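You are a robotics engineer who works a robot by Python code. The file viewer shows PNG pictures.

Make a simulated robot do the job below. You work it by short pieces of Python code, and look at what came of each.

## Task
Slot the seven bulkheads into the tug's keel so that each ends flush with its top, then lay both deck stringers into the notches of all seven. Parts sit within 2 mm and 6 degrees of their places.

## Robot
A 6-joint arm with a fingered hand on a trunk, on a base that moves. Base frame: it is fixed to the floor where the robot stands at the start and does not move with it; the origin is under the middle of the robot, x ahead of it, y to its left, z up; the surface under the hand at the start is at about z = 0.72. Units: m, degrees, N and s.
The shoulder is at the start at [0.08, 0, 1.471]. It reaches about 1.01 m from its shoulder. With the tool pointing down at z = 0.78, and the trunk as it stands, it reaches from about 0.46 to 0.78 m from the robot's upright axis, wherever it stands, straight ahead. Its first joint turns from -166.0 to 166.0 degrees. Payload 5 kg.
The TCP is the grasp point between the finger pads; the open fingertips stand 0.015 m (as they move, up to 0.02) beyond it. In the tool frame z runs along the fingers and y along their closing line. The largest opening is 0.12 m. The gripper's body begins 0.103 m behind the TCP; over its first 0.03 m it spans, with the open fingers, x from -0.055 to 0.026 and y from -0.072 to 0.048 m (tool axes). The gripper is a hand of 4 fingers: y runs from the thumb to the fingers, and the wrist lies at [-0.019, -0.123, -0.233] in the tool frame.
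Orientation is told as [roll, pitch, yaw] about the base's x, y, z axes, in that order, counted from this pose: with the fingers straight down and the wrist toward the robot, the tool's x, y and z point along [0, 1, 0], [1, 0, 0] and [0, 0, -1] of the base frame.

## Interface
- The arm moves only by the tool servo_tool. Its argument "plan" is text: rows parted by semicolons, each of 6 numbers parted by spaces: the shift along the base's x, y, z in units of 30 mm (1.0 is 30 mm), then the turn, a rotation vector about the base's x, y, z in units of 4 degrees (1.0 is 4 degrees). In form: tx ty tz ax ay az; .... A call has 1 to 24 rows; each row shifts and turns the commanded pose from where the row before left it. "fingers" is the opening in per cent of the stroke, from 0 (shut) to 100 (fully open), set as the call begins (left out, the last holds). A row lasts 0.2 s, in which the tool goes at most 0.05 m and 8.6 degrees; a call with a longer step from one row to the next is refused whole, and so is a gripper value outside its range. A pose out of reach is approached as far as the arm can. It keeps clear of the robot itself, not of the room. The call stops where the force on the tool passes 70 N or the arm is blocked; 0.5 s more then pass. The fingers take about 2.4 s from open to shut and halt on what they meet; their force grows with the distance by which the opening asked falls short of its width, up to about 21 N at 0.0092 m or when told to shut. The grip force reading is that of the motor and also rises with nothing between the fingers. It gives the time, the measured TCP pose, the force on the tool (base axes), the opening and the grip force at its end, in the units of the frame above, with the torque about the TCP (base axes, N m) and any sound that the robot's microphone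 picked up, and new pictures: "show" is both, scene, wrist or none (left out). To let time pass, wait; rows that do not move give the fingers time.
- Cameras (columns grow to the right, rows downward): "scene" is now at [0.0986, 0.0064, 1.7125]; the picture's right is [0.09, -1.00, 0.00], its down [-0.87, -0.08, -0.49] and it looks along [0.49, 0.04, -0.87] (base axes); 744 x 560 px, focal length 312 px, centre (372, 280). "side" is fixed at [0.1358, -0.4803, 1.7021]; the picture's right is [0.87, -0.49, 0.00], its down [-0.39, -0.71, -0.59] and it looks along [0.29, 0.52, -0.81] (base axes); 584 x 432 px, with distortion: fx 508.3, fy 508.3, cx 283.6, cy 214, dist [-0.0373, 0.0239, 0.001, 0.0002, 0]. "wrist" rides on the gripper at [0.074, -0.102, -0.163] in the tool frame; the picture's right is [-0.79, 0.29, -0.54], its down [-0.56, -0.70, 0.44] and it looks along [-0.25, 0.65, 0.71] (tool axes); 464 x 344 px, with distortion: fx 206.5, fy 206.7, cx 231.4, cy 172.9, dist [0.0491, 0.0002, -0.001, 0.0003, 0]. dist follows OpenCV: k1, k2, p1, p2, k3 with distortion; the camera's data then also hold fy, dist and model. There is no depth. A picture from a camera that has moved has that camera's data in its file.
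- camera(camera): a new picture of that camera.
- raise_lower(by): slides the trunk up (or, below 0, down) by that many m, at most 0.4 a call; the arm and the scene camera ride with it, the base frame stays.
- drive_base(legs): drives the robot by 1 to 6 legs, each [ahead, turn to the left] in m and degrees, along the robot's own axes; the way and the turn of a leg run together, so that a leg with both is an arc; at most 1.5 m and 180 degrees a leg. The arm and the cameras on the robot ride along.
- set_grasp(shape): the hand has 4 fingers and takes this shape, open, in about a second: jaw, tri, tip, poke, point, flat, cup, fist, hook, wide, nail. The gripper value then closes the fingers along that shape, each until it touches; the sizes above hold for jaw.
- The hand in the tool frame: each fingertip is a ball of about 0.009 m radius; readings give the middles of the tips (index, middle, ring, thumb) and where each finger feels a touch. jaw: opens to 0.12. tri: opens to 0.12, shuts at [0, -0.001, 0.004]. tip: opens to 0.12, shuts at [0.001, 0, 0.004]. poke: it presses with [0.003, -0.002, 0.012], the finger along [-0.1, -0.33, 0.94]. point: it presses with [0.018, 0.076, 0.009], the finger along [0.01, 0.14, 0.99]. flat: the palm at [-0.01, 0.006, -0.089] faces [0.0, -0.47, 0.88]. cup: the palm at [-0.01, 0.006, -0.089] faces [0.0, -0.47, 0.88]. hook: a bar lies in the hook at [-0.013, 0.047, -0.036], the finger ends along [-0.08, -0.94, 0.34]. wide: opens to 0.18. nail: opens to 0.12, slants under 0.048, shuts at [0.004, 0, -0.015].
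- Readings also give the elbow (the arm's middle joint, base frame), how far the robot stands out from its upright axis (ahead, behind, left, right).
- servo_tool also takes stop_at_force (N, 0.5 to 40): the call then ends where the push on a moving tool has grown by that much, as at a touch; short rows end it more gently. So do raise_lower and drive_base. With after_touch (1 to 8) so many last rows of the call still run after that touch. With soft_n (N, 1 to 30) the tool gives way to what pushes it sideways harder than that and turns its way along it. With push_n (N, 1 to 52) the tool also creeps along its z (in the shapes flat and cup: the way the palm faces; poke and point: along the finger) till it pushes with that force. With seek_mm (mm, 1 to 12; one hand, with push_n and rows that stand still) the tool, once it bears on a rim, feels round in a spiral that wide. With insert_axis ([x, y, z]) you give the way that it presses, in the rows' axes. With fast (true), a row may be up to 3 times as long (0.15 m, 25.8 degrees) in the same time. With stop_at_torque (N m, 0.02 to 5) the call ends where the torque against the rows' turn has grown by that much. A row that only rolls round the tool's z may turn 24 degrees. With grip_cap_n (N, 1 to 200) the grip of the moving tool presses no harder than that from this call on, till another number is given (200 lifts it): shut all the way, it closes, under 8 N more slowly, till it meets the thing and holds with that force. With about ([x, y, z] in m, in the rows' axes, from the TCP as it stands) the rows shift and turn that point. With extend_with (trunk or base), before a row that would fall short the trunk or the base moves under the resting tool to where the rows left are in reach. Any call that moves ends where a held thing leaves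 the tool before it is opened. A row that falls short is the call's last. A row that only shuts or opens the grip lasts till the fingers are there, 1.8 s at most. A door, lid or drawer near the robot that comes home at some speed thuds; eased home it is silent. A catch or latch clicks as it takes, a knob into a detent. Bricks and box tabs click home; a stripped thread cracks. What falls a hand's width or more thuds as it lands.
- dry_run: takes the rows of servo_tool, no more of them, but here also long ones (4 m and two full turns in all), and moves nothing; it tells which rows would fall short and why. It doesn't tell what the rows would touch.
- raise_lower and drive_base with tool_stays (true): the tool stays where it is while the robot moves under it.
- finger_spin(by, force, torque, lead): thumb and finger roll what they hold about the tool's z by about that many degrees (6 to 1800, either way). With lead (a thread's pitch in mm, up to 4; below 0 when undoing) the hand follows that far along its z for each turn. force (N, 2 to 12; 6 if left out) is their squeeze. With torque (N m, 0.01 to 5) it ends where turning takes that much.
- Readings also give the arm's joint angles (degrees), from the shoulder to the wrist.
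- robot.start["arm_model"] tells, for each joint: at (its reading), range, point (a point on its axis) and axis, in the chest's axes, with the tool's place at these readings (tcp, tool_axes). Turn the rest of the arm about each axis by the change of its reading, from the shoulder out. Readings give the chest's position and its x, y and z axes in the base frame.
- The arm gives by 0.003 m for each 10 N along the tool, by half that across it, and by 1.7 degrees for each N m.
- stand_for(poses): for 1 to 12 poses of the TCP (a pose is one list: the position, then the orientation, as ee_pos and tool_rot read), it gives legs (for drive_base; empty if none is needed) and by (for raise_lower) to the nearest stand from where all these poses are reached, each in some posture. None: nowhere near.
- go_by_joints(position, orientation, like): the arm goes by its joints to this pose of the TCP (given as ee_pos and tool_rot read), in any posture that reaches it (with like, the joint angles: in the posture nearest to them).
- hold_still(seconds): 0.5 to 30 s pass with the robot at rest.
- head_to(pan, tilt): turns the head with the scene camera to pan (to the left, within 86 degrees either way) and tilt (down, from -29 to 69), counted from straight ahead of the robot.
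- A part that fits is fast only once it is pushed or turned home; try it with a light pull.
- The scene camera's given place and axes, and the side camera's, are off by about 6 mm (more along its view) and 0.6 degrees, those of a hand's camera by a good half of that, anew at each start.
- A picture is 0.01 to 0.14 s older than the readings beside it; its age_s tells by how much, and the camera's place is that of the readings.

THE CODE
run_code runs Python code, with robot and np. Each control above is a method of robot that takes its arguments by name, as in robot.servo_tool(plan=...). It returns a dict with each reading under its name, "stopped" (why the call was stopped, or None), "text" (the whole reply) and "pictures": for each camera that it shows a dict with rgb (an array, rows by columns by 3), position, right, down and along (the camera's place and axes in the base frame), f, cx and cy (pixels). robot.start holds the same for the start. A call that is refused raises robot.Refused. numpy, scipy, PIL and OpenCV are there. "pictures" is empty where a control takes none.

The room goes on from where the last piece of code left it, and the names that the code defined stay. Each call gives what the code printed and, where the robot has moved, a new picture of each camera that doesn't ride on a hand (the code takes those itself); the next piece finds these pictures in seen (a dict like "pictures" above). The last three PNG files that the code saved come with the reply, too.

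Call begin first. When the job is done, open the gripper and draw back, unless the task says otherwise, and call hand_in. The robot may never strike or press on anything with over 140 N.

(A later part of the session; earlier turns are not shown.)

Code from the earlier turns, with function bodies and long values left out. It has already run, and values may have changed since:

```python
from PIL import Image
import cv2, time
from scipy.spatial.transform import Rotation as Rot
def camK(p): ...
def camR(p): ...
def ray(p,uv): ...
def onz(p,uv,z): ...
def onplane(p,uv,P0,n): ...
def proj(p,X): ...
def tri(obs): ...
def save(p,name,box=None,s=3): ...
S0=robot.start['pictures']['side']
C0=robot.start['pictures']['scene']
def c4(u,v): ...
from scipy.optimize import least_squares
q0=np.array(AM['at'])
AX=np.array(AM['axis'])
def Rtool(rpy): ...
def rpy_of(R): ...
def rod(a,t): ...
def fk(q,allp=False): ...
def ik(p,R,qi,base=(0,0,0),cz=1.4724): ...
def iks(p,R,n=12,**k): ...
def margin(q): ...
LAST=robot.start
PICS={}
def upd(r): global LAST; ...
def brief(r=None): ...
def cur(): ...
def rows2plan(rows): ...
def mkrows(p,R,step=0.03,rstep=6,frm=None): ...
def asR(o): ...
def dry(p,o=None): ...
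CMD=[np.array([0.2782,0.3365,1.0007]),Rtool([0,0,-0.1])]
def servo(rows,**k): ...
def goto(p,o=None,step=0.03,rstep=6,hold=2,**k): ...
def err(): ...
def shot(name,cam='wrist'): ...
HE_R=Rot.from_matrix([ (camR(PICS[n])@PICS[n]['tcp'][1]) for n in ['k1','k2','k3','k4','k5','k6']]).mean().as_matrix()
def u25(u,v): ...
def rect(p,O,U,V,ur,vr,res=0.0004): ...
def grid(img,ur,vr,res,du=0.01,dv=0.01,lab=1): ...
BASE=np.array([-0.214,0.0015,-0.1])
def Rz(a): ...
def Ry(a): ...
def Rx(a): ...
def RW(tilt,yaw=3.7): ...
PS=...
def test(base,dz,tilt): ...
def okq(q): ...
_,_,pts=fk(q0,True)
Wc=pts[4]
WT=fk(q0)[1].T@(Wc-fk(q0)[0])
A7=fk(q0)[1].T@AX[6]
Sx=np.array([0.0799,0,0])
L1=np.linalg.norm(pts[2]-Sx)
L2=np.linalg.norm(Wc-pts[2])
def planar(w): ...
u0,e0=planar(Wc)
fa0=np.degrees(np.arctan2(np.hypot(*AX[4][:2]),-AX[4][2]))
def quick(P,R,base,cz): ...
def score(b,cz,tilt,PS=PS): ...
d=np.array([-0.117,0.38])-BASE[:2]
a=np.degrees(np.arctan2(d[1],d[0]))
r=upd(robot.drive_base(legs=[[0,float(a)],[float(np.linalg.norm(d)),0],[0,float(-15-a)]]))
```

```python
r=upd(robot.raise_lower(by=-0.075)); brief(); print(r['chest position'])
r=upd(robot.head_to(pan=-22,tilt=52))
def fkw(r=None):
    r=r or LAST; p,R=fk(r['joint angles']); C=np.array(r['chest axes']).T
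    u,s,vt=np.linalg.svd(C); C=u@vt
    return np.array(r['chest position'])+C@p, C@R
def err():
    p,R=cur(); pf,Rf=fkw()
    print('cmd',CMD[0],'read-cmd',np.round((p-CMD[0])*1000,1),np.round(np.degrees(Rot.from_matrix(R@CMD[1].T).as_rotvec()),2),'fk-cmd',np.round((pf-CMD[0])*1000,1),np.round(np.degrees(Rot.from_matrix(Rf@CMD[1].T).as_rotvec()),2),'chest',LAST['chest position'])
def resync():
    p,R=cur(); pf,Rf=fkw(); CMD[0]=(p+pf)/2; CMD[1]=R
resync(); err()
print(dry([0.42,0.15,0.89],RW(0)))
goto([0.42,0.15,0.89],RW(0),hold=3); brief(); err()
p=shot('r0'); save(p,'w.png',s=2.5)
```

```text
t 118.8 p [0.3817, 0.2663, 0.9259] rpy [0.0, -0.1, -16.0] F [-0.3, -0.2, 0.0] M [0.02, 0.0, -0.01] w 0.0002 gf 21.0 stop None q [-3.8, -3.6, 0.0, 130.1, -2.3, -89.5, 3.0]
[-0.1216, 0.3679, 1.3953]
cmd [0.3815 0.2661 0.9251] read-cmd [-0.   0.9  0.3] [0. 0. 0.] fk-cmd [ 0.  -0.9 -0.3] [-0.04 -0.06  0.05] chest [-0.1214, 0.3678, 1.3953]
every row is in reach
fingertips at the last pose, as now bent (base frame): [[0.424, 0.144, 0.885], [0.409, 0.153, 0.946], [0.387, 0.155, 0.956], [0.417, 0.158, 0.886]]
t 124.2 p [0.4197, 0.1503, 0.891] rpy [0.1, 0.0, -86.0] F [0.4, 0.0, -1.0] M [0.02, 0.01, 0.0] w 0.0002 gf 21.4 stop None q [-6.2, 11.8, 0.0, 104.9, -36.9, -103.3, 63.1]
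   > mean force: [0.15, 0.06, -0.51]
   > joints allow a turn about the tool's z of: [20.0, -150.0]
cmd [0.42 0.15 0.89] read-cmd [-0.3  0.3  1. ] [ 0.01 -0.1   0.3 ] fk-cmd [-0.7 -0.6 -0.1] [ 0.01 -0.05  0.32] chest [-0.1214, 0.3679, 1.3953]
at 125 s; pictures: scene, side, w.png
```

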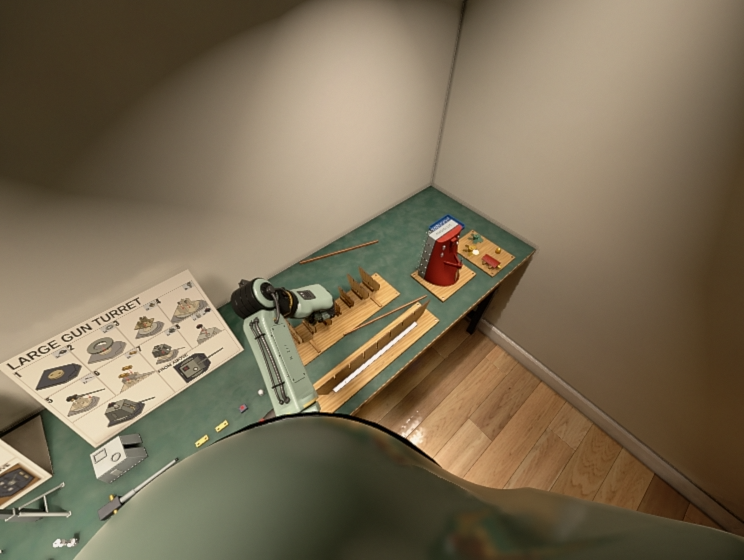

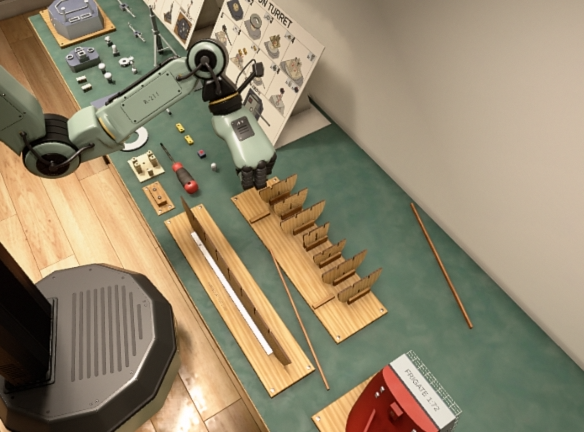

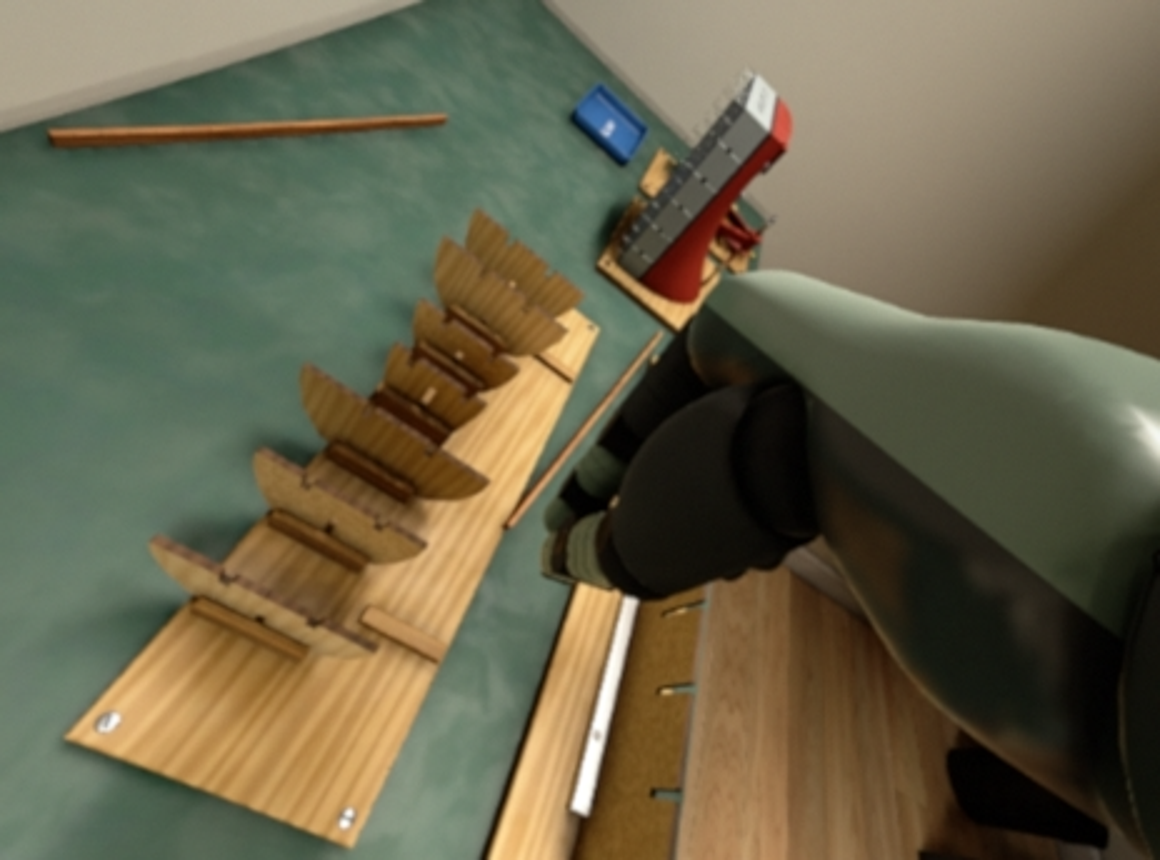

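```python
print('board br',tri([(S0,(273,149)),(C0,(283,295))]),'tr',tri([(S0,(325,48)),(C0,(272,213))]))
print('frig top',tri([(S0,(405,354)),(C0,(498,321))]),tri([(S0,(390,364)),(C0,(500,333))]))
views=[[0.43,0.20,0.86],[0.45,0.12,0.85],[0.46,0.06,0.85],[0.47,0.0,0.85],[0.47,-0.06,0.85],[0.47,-0.12,0.85],[0.39,-0.06,0.87],[0.31,-0.12,0.87],[0.305,-0.04,0.87],[0.30,0.04,0.87],[0.295,0.12,0.87],[0.29,0.19,0.87]]
for i,p in enumerate(views):
    d=dry(p,RW(0))
    if not d.startswith('every'): print(i,d); continue
    r=goto(p,RW(0),hold=3); shot('r%d'%(i+1)); err()
    if r['stopped']: break
def sheet(names,fn='a.png'):
    ims=[PICS[n]['rgb'] for n in names]
    while len(ims)%3: ims.append(ims[0]*0)
    Image.fromarray(np.vstack([np.hstack(ims[i:i+3]) for i in range(0,len(ims),3)])).save(fn)
sheet([n for n in PICS if n[0]=='r'][1:])
```

```text
board br (array([0.5805, 0.3791, 0.6838]), [array([ 0.4, -0.3]), array([-0. ,  0.4])]) tr (array([0.7279, 0.3785, 0.9608]), [array([ 0.8, -1. ]), array([0.1, 1. ])])
frig top (array([ 0.4543, -0.3117,  0.9038]), [array([-0.3,  0.2]), array([-0. , -0.2])]) (array([ 0.4214, -0.3135,  0.9038]), [array([-1.2,  0.9]), array([-0. , -0.9])])
cmd [0.43 0.2  0.86] read-cmd [-0.3 -0.2 -2.4] [ 0.01 -0.1   0.3 ] fk-cmd [ 0.5 -1.1 -1.5] [ 0.03 -0.07  0.27] chest [-0.1214, 0.3679, 1.3953]
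cmd [0.45 0.12 0.85] read-cmd [ 0.5 -1.6  1.7] [0.  0.  0.3] fk-cmd [-0.4 -0.9  0.5] [0.04 0.01 0.32] chest [-0.1214, 0.3681, 1.3953]
cmd [0.46 0.06 0.85] read-cmd [0.9 0.5 2.5] [0.  0.  0.3] fk-cmd [ 0.3 -0.3  1.3] [-0.01 -0.08  0.32] chest [-0.1215, 0.368, 1.3953]
cmd [0.47 0.   0.85] read-cmd [1.1 0.3 2.6] [0.  0.  0.3] fk-cmd [0.2 0.1 2.4] [ 0.01 -0.07  0.35] chest [-0.1215, 0.3681, 1.3953]
cmd [ 0.47 -0.06  0.85] read-cmd [ 0.9 -0.7  0.8] [0.  0.  0.3] fk-cmd [ 0.4 -0.4 -0.4] [ 0.08 -0.04  0.32] chest [-0.1214, 0.3681, 1.3953]
cmd [ 0.47 -0.12  0.85] read-cmd [-0.3 -0.7  0.4] [0.1  0.01 0.3 ] fk-cmd [-0.3 -1.1  1.1] [ 0.08 -0.05  0.35] chest [-0.1214, 0.367, 1.3964]
cmd [ 0.39 -0.06  0.87] read-cmd [0.1 0.2 0.5] [ 0.01 -0.1   0.3 ] fk-cmd [ 0.5 -0.4  1.2] [-0.02 -0.12  0.32] chest [-0.1213, 0.3686, 1.396]
cmd [ 0.31 -0.12  0.87] read-cmd [-0.1 -0.8  2.4] [ 0.01 -0.1   0.3 ] fk-cmd [ 0.4 -0.4  1.5] [ 0.1  -0.1   0.34] chest [-0.1209, 0.3683, 1.396]
cmd [ 0.305 -0.04   0.87 ] read-cmd [ 0.5 -2.4  1.2] [ 0.01 -0.1   0.3 ] fk-cmd [-0.6 -1.3  1.3] [-0.02 -0.1   0.32] chest [-0.1214, 0.3681, 1.3966]
cmd [0.3  0.04 0.87] read-cmd [-1.8 -2.9 -0.5] [ 0.01 -0.1   0.3 ] fk-cmd [-2.3 -1.8 -0.1] [0.05 0.04 0.28] chest [-0.1214, 0.368, 1.3966]
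cmd [0.295 0.12  0.87 ] read-cmd [-0.1  0.2 -0.9] [ 0.01 -0.1   0.3 ] fk-cmd [-0.4 -0.2  0.1] [ 0.01 -0.15  0.27] chest [-0.1214, 0.3682, 1.3966]
cmd [0.29 0.19 0.87] read-cmd [-0.4 -0.9  1.5] [ 0.01 -0.1   0.3 ] fk-cmd [-0.8 -0.9  1.5] [-0.   -0.1   0.31] chest [-0.1215, 0.3682, 1.3966]
at 155 s; pictures: scene, side, a.png
```

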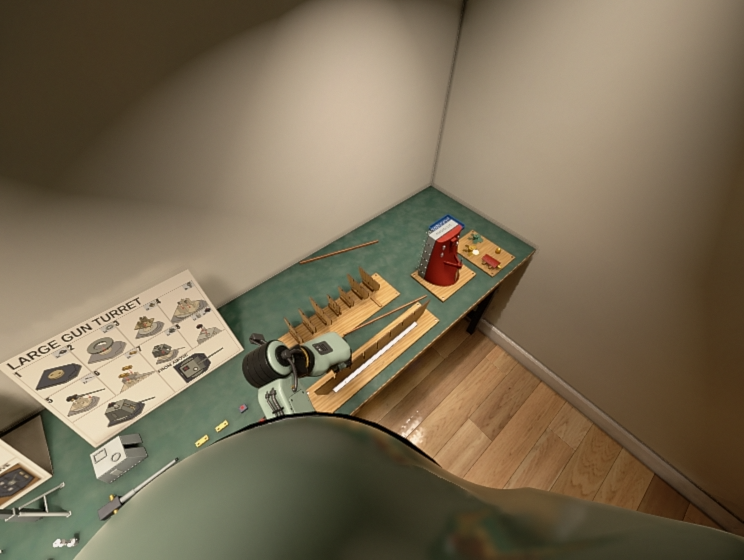

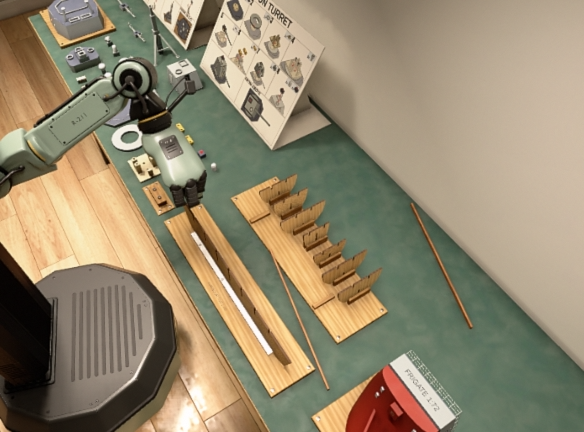

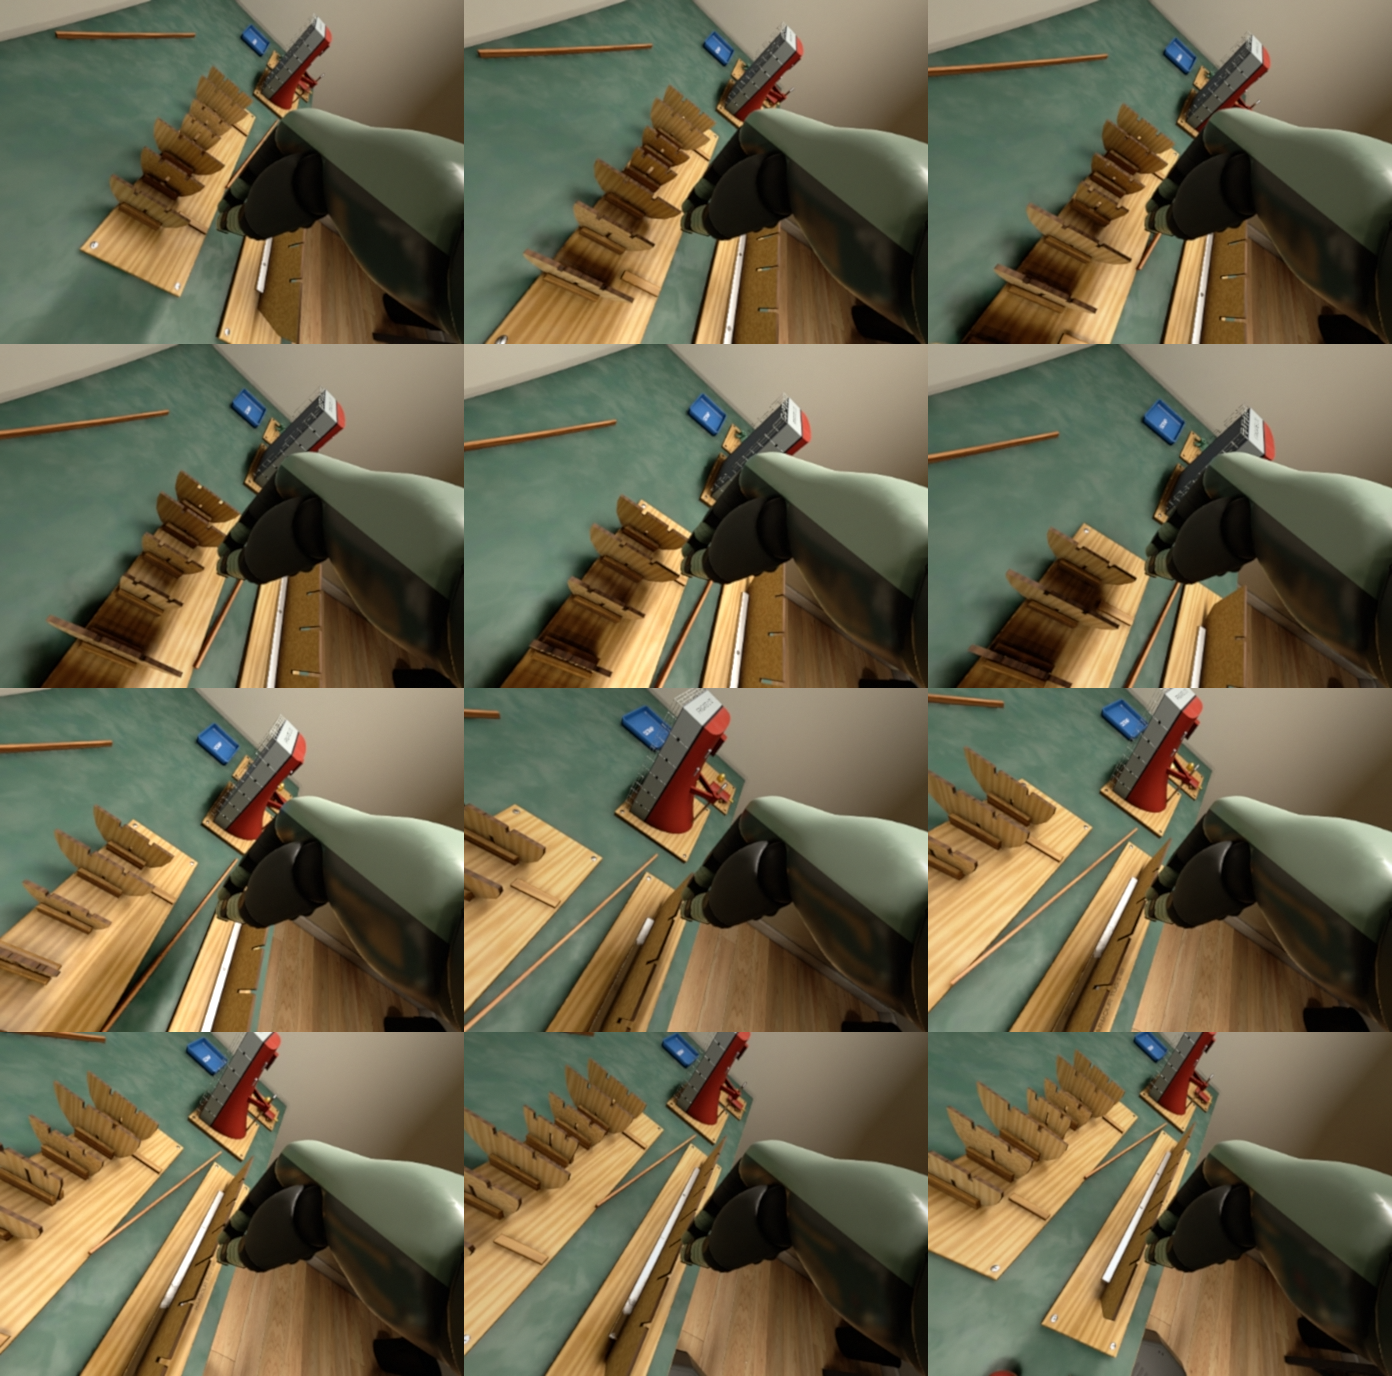

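```python
# hand mask from the shut-finger views
names=[n for n in PICS if n[0] in 'ktr' and n!='k1']
HM=np.zeros((344,464),np.uint8)
cv2.fillPoly(HM,[np.array([(212,212),(236,178),(272,120),(285,104),(320,104),(365,122),(463,138),(463,343),(440,325),(380,296),(345,262),(326,222),(295,240),(258,248),(212,234)])],1)
def pose0(n):
    p=PICS[n]; pf,Rf=fkw(p['rd']); pr,Rr=p['tcp']
    return 0.6*pf+0.4*pr,Rf
HE={'t':np.array([0.0738,-0.1007,-0.1632]),'R':HE_R.copy()}
def mkcam(n,pose=None,he=None):
    p=dict(PICS[n]); t,R=pose or pose0(n); he=he or HE
    C=he['R']@R.T; p['right'],p['down'],p['along']=C; p['position']=t+R@he['t']; return p
def masked(p):
    p=dict(p); im=p['rgb'].copy(); im[HM>0]=0; p['rgb']=im; return p
ur=(-0.32,0.34); vr=(0.2,0.6)
ims=[grid(rect(masked(mkcam(n)),[0,0,0.731],[0,-1,0],[1,0,0],ur,vr,0.001),ur,vr,0.001,0.05,0.05) for n in ['k2','k6','t4','t8','r0','r9']]
Image.fromarray(np.vstack([np.hstack(ims[i:i+2]) for i in (0,2,4)])).save('a.png')
```

```text
at 155 s; pictures: a.png
```

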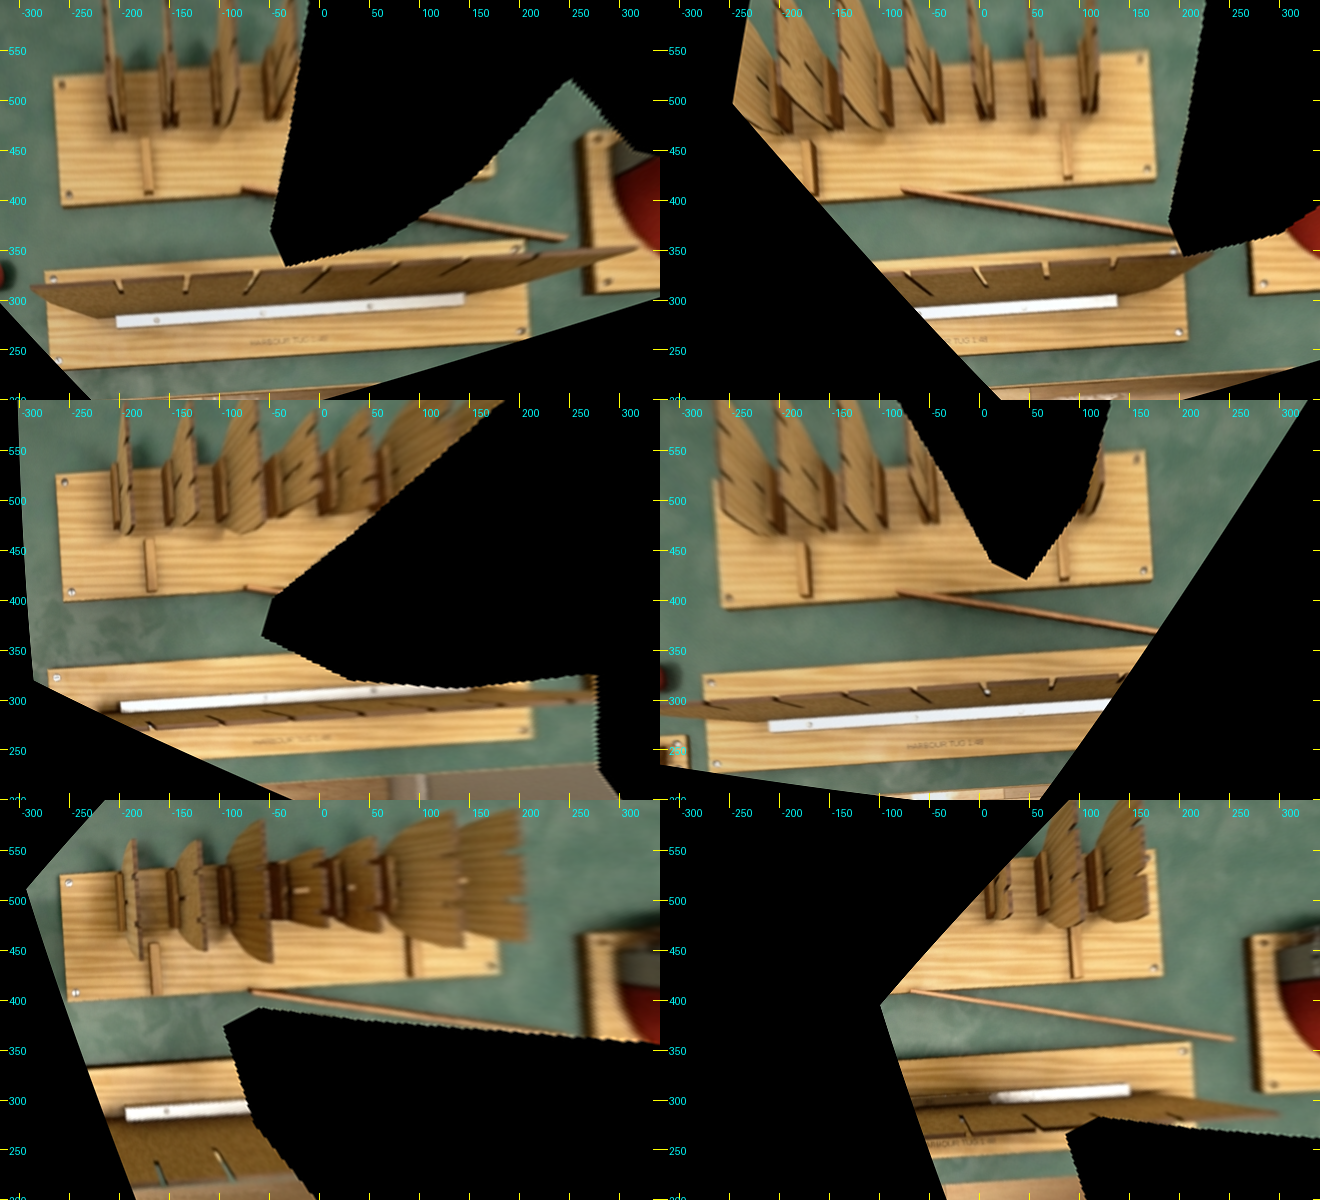

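```python
LM={'kNL':[0.239,0.260,0.734],'kFL':[0.322,0.265,0.734],'kNR':[0.2685,-0.200,0.734],'kFR':[0.351,-0.196,0.734],
    'rNL':[0.406,0.250,0.727],'rFL':[0.517,0.256,0.727],'rNR':[0.430,-0.168,0.727],'rFR':[0.542,-0.161,0.727]}
def find_screw(p,X,win=0.012,mask=HM):
    uv=proj(p,X)[0]; c=(np.array(X)-p['position'])@camR(p).T
    if c[2]<0.05 or not(5<uv[0]<459 and 5<uv[1]<339) or np.hypot(c[0],c[1])/c[2]>1.6: return None
    if mask is not None and cv2.dilate(mask,np.ones((9,9),np.uint8))[int(uv[1]),int(uv[0])]: return None
    res=0.0004; w=win+0.008
    im=rect(p,X,[1,0,0],[0,1,0],(-w,w),(-w,w),res).astype('f4')
    ch=(im[...,0]-im[...,2])/(im[...,0]+im[...,2]+20)
    n=int(0.0064/res); yy,xx=np.mgrid[-n:n+1,-n:n+1]*res; rr=np.hypot(xx,yy)
    k1=(rr<0.0035).astype('f4'); k1/=k1.sum()
    inner=cv2.filter2D(ch,-1,k1)
    # ring minimum over 8 sectors
    ring=[]
    for a in range(8):
        k=((rr>0.005)&(rr<0.0064)&(np.floor((np.arctan2(yy,xx)+np.pi)/(np.pi/4))%8==a)).astype('f4'); ring.append(cv2.filter2D(ch,-1,k/k.sum()))
    sc=np.min(ring,axis=0)-inner
    m=int(0.008/res); s=sc[m:-m,m:-m]; iy,ix=np.unravel_index(s.argmax(),s.shape); iy+=m; ix+=m
    if s.max()<0.03: return None
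    bg=np.median([r[iy,ix] for r in ring]); cx,cy=float(ix),float(iy)
    Y,Xg=np.mgrid[:ch.shape[0],:ch.shape[1]]
    for it in range(4):
        wt=np.clip((bg-ch)/(bg-inner[iy,ix])-0.3,0,0.5)*(np.hypot(Xg-cx,Y-cy)<0.0056/res)
        cx=(wt*Xg).sum()/wt.sum(); cy=(wt*Y).sum()/wt.sum()
    Xw=np.array(X)+[-w+cx*res,w-cy*res,0]
    return proj(p,Xw)[0],s.max(),c[2]
OBS=[]; tiles=[]
for n in names:
    p=mkcam(n)
    for l,X in LM.items():
        f=find_screw(p,X)
        if f:
            OBS.append((n,l,f[0])); u,v=f[0]
            M=np.array([[5,0,50-5*u],[0,5,50-5*v]]); t=cv2.warpAffine(p['rgb'],M,(100,100),flags=cv2.INTER_CUBIC)
            cv2.drawMarker(t,(50,50),(255,0,255),0,6); cv2.putText(t,'%d %s %s'%(len(OBS)-1,n,l),(1,11),0,0.38,(0,255,255)); tiles.append(t)
while len(tiles)%13: tiles.append(tiles[0]*0)
Image.fromarray(np.vstack([np.hstack(tiles[i:i+13]) for i in range(0,len(tiles),13)])).save('a.png'); print(len(OBS))
```

```text
45
at 155 s; pictures: a.png
```

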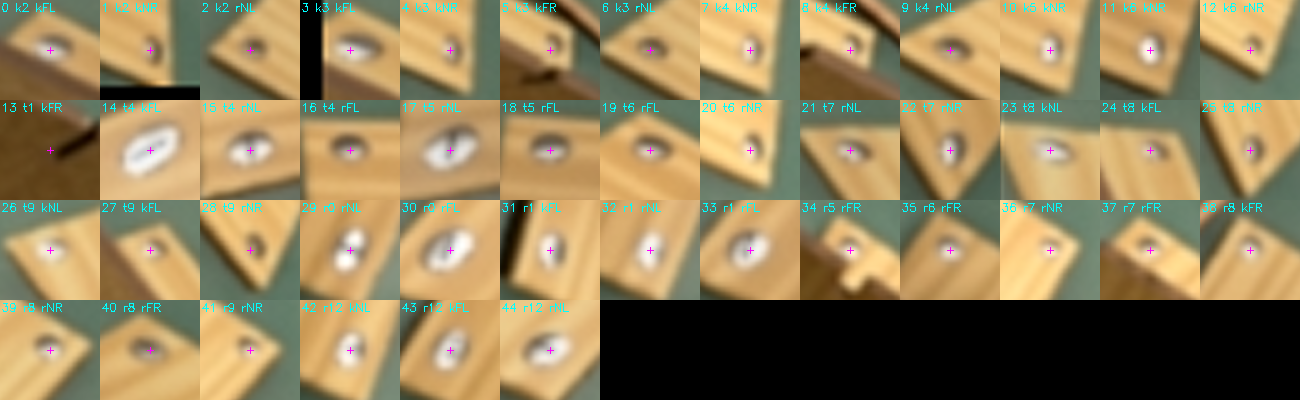

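```python
def fproj(p,X):
    c=(np.asarray(X,float).reshape(-1,3)-p['position'])@np.array([p['right'],p['down'],p['along']]).T
    d=p.get('dist',np.zeros(5)); x=c[:,0]/c[:,2]; y=c[:,1]/c[:,2]; r2=x*x+y*y; g=1+d[0]*r2+d[1]*r2*r2
    return np.c_[p['f']*(x*g+2*d[2]*x*y+d[3]*(r2+2*x*x))+p['cx'],p.get('fy',p['f'])*(y*g+d[2]*(r2+2*y*y)+2*d[3]*x*y)+p['cy']]
ob=[o for i,o in enumerate(OBS) if i not in (13,5,8,34,37)]
P0={n:pose0(n) for n in names}; lk=list(LM)
HE0={'t':HE['t'].copy(),'R':HE_R.copy()}
def rv(v): return Rot.from_rotvec(np.radians(v)).as_matrix()
def unpack(x):
    he={'t':HE0['t']+x[:3]/1000,'R':HE0['R']@rv(x[3:6])}
    L={l:np.array(LM[l])+x[6+3*i:9+3*i]/1000 for i,l in enumerate(lk)}
    o=6+3*len(lk); off=x[o:o+3]/1000
    ps={n:(P0[n][0]+x[o+3+3*i:o+6+3*i]/1000+(off if n[0]!='r' else 0),P0[n][1]) for i,n in enumerate(names)}
    return he,L,ps,off
def fun(x):
    he,L,ps,off=unpack(x); cams={n:mkcam(n,ps[n],he) for n in names}
    r=[(fproj(cams[n],L[l])[0]-uv)/0.6 for n,l,uv in ob]
    o=6+3*len(lk)
    return np.r_[np.ravel(r),x[:3]/4,x[3:6]/0.5,x[o:o+3]/1.5,x[o+3:]/0.5]
s=least_squares(fun,np.zeros(9+3*len(lk)+3*len(names)),loss='soft_l1')
he,L,ps,off=unpack(s.x); print(s.x[:6],off,np.std(s.fun[:2*len(ob)])*0.6); 
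for l in L: print(l,L[l])
print(np.sqrt(np.diag(np.linalg.inv(s.jac.T@s.jac)))[:6])
HE.update(he); POSE=dict(ps)
```

```text
[-3.796  -5.2065 -0.975  -0.031  -0.0897 -0.0511] [-0.0002 -0.0004  0.0001] 0.20325922089091034
kNL [0.2341 0.2591 0.7305]
kFL [0.3156 0.2643 0.73  ]
kNR [ 0.2624 -0.2018  0.7324]
kFR [ 0.353  -0.1399  0.8229]
rNL [0.4025 0.2494 0.7262]
rFL [0.514  0.2563 0.7267]
rNR [ 0.4289 -0.1716  0.7261]
rFR [ 0.5403 -0.164   0.7281]
[1.5983 2.0178 3.1716 0.2955 0.2385 0.1376]
at 155 s; pictures: none, as the robot has not moved
```

```python
def cam(n): return mkcam(n,POSE.get(n))
d=(L['rNL']+L['rFL'])/2-(L['rNR']+L['rFR'])/2; thr=np.arctan2(-d[0],d[1]); print(np.degrees(thr))
d=L['kNL']-L['kNR']; thk=np.arctan2(-d[0],d[1]); print(np.degrees(thk))
RU=np.array([np.sin(thr),-np.cos(thr),0]); RV=np.array([np.cos(thr),np.sin(thr),0]); RO=np.mean([L[k] for k in ('rNL','rFL','rNR','rFR')],axis=0); RO[2]=0; print(RO)
ur=(-0.23,0.23); vr=(-0.04,0.11)
ims=[grid(rect(masked(cam(n)),RO+[0,0,0.778],RU,RV,ur,vr,0.00066),ur,vr,0.00066,0.02,0.02) for n in ['k2','k4','k6','t5','t6','t7','r0','r2','r4','r6']]
Image.fromarray(np.vstack([np.hstack(ims[i:i+2]) for i in range(0,10,2)])).save('a.png')
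```

```text
3.58028128722623
3.516296731143409
[0.4714 0.0425 0.    ]
at 155 s; pictures: a.png
```

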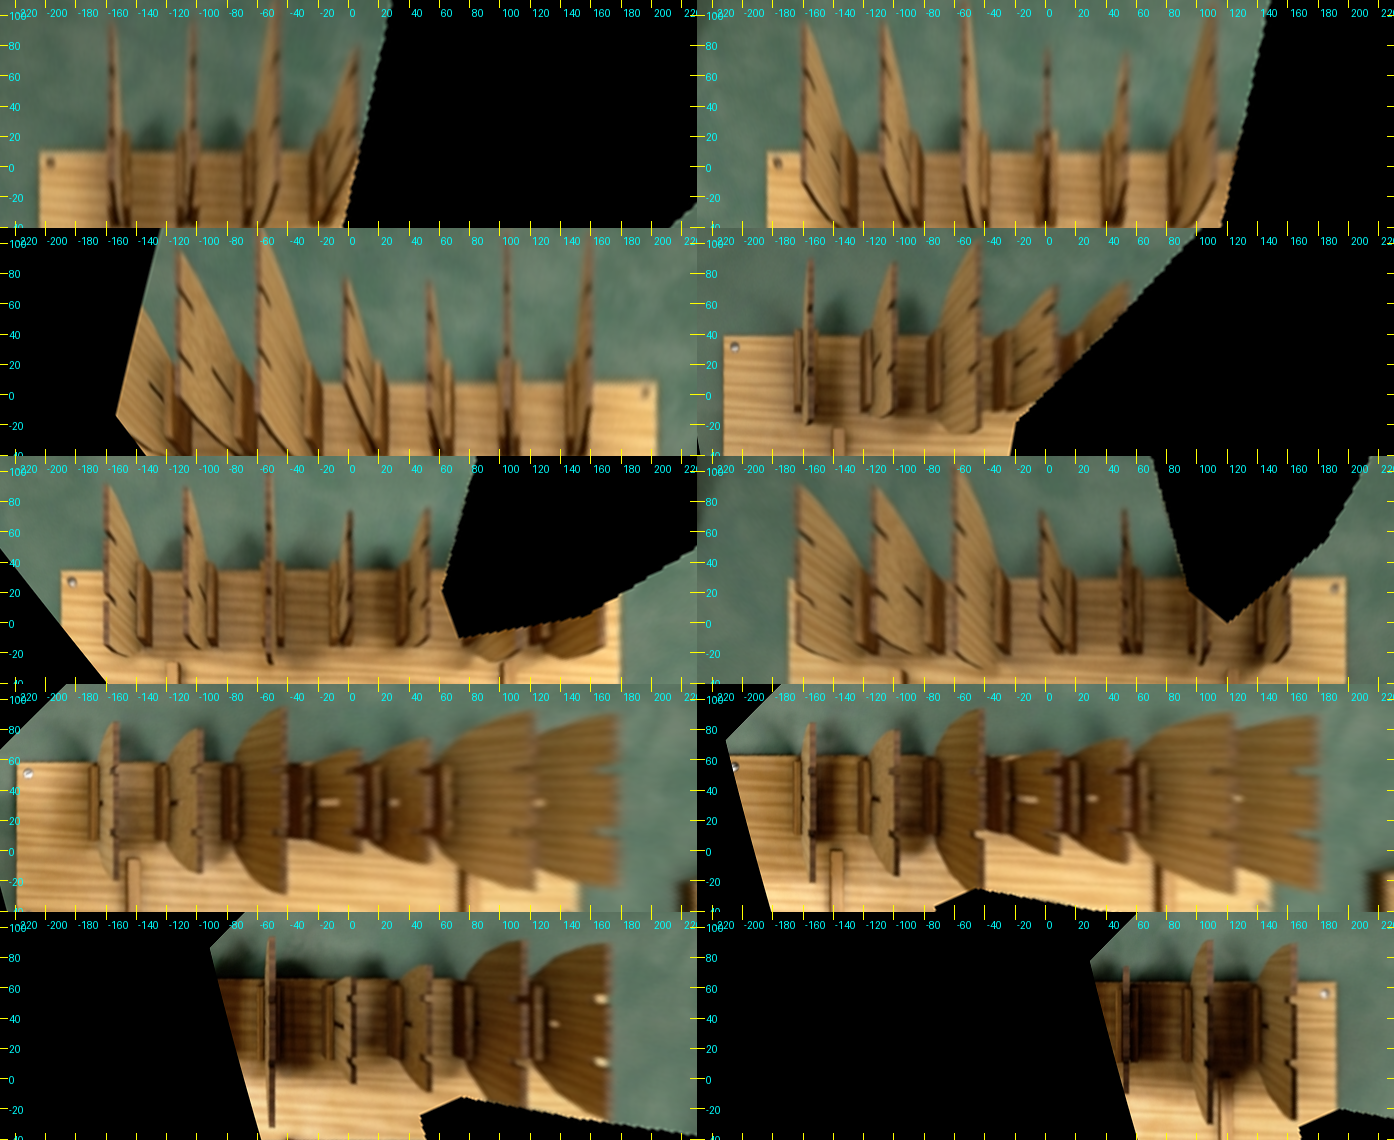

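```python
RUS=np.array([-156,-104,-52,0,52,104,156])/1000
ur=(-0.07,0.07); vr=(0.72,0.80); res=0.0004
rows=[]
vs={0:['k6','t0','t7','r1'],1:['k6','t0','t7','r1'],2:['t0','t7','r0','r2'],3:['t0','r0','r2','r3'],4:['r0','r2','r3','r4'],5:['r2','r3','r4','r5'],6:['r4','r5','r7','r9']}
for i in range(7):
    ims=[]
    for n in vs[i]:
        p=cam(n); side=np.sign((p['position']-(RO+RU*RUS[i]))@RU)
        im=grid(rect(masked(p),RO+RU*(RUS[i]+side*0.002)+RV*0.033,RV,[0,0,1],ur,vr,res),ur,vr,res,0.01,0.01,2)
        im=cv2.putText(im.copy(),'R%d %s'%(i+1,n),(260,190),0,0.5,(255,255,255)); ims.append(im)
    rows.append(np.hstack(ims))
Image.fromarray(np.vstack(rows[:4])).save('a.png');Image.fromarray(np.vstack(rows[4:])).save('b.png')
```

```text
at 155 s; pictures: a.png, b.png
```

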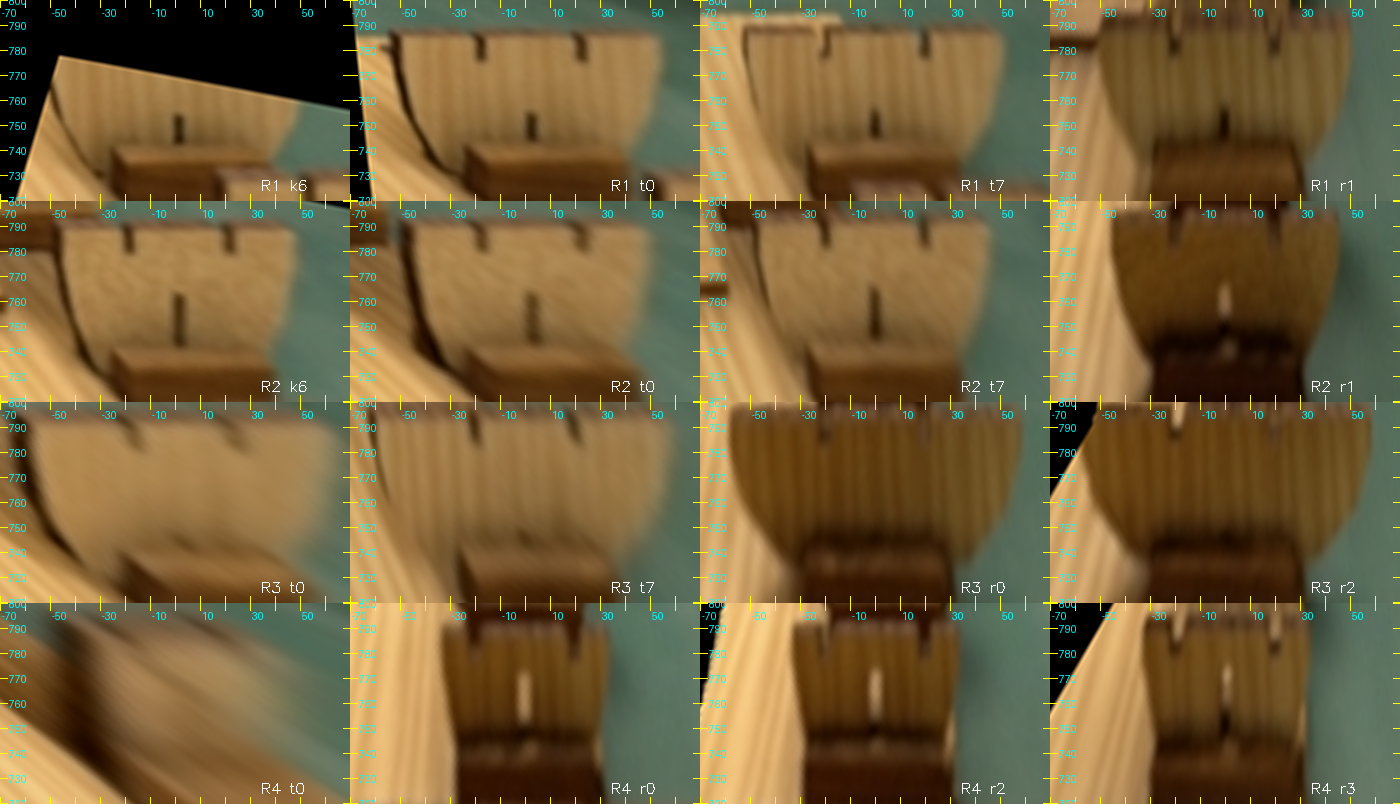

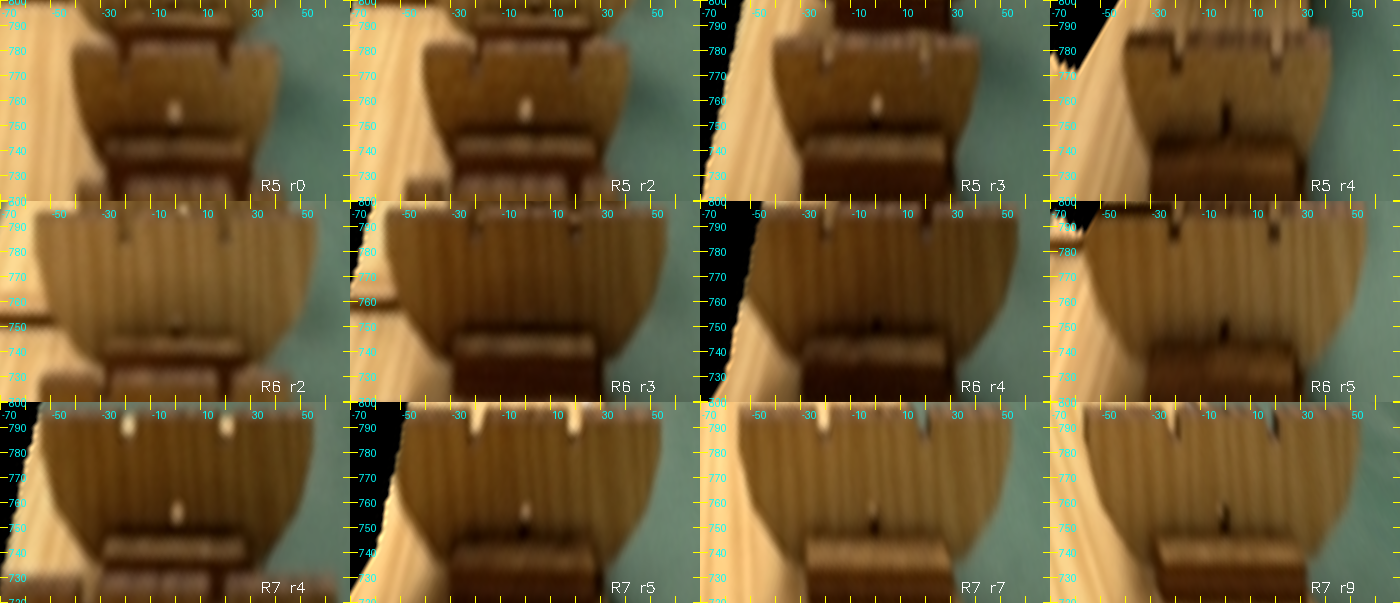

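```python
thk=np.radians(3.55); KU=np.array([np.sin(thk),-np.cos(thk),0]); KV=np.array([np.cos(thk),np.sin(thk),0]); Z=np.array([0,0,1.])
KO=(L['kNL']+L['kFL'])/2; KO=KO+KU*((L['kNR']-L['kNL'])@KU/2); KO[2]=0; print(KO)
ur=(-0.19,0.19); vr=(0.76,0.82); res=0.00027
ims=[grid(rect(cam(n),KO+KV*s,KU,Z,ur,vr,res),ur,vr,res,lab=2) for n,s in [('k3',-.0025),('k5',-.0025),('t0',-.0025),('t1',-.0025),('r2',.0025),('r4',.0025)]]
Image.fromarray(np.vstack(ims)).save('a.png')
vr=(-0.015,0.015)
ims=[grid(rect(cam(n),KO+Z*0.810,KU,KV,ur,vr,res),ur,vr,res,lab=2) for n in ['k2','k4','k6','t1','t4','t8','t9','r2','r9','r10','r11']]
Image.fromarray(np.vstack(ims)).save('b.png')
```

```text
[0.2892 0.0313 0.    ]
at 155 s; pictures: a.png, b.png
```

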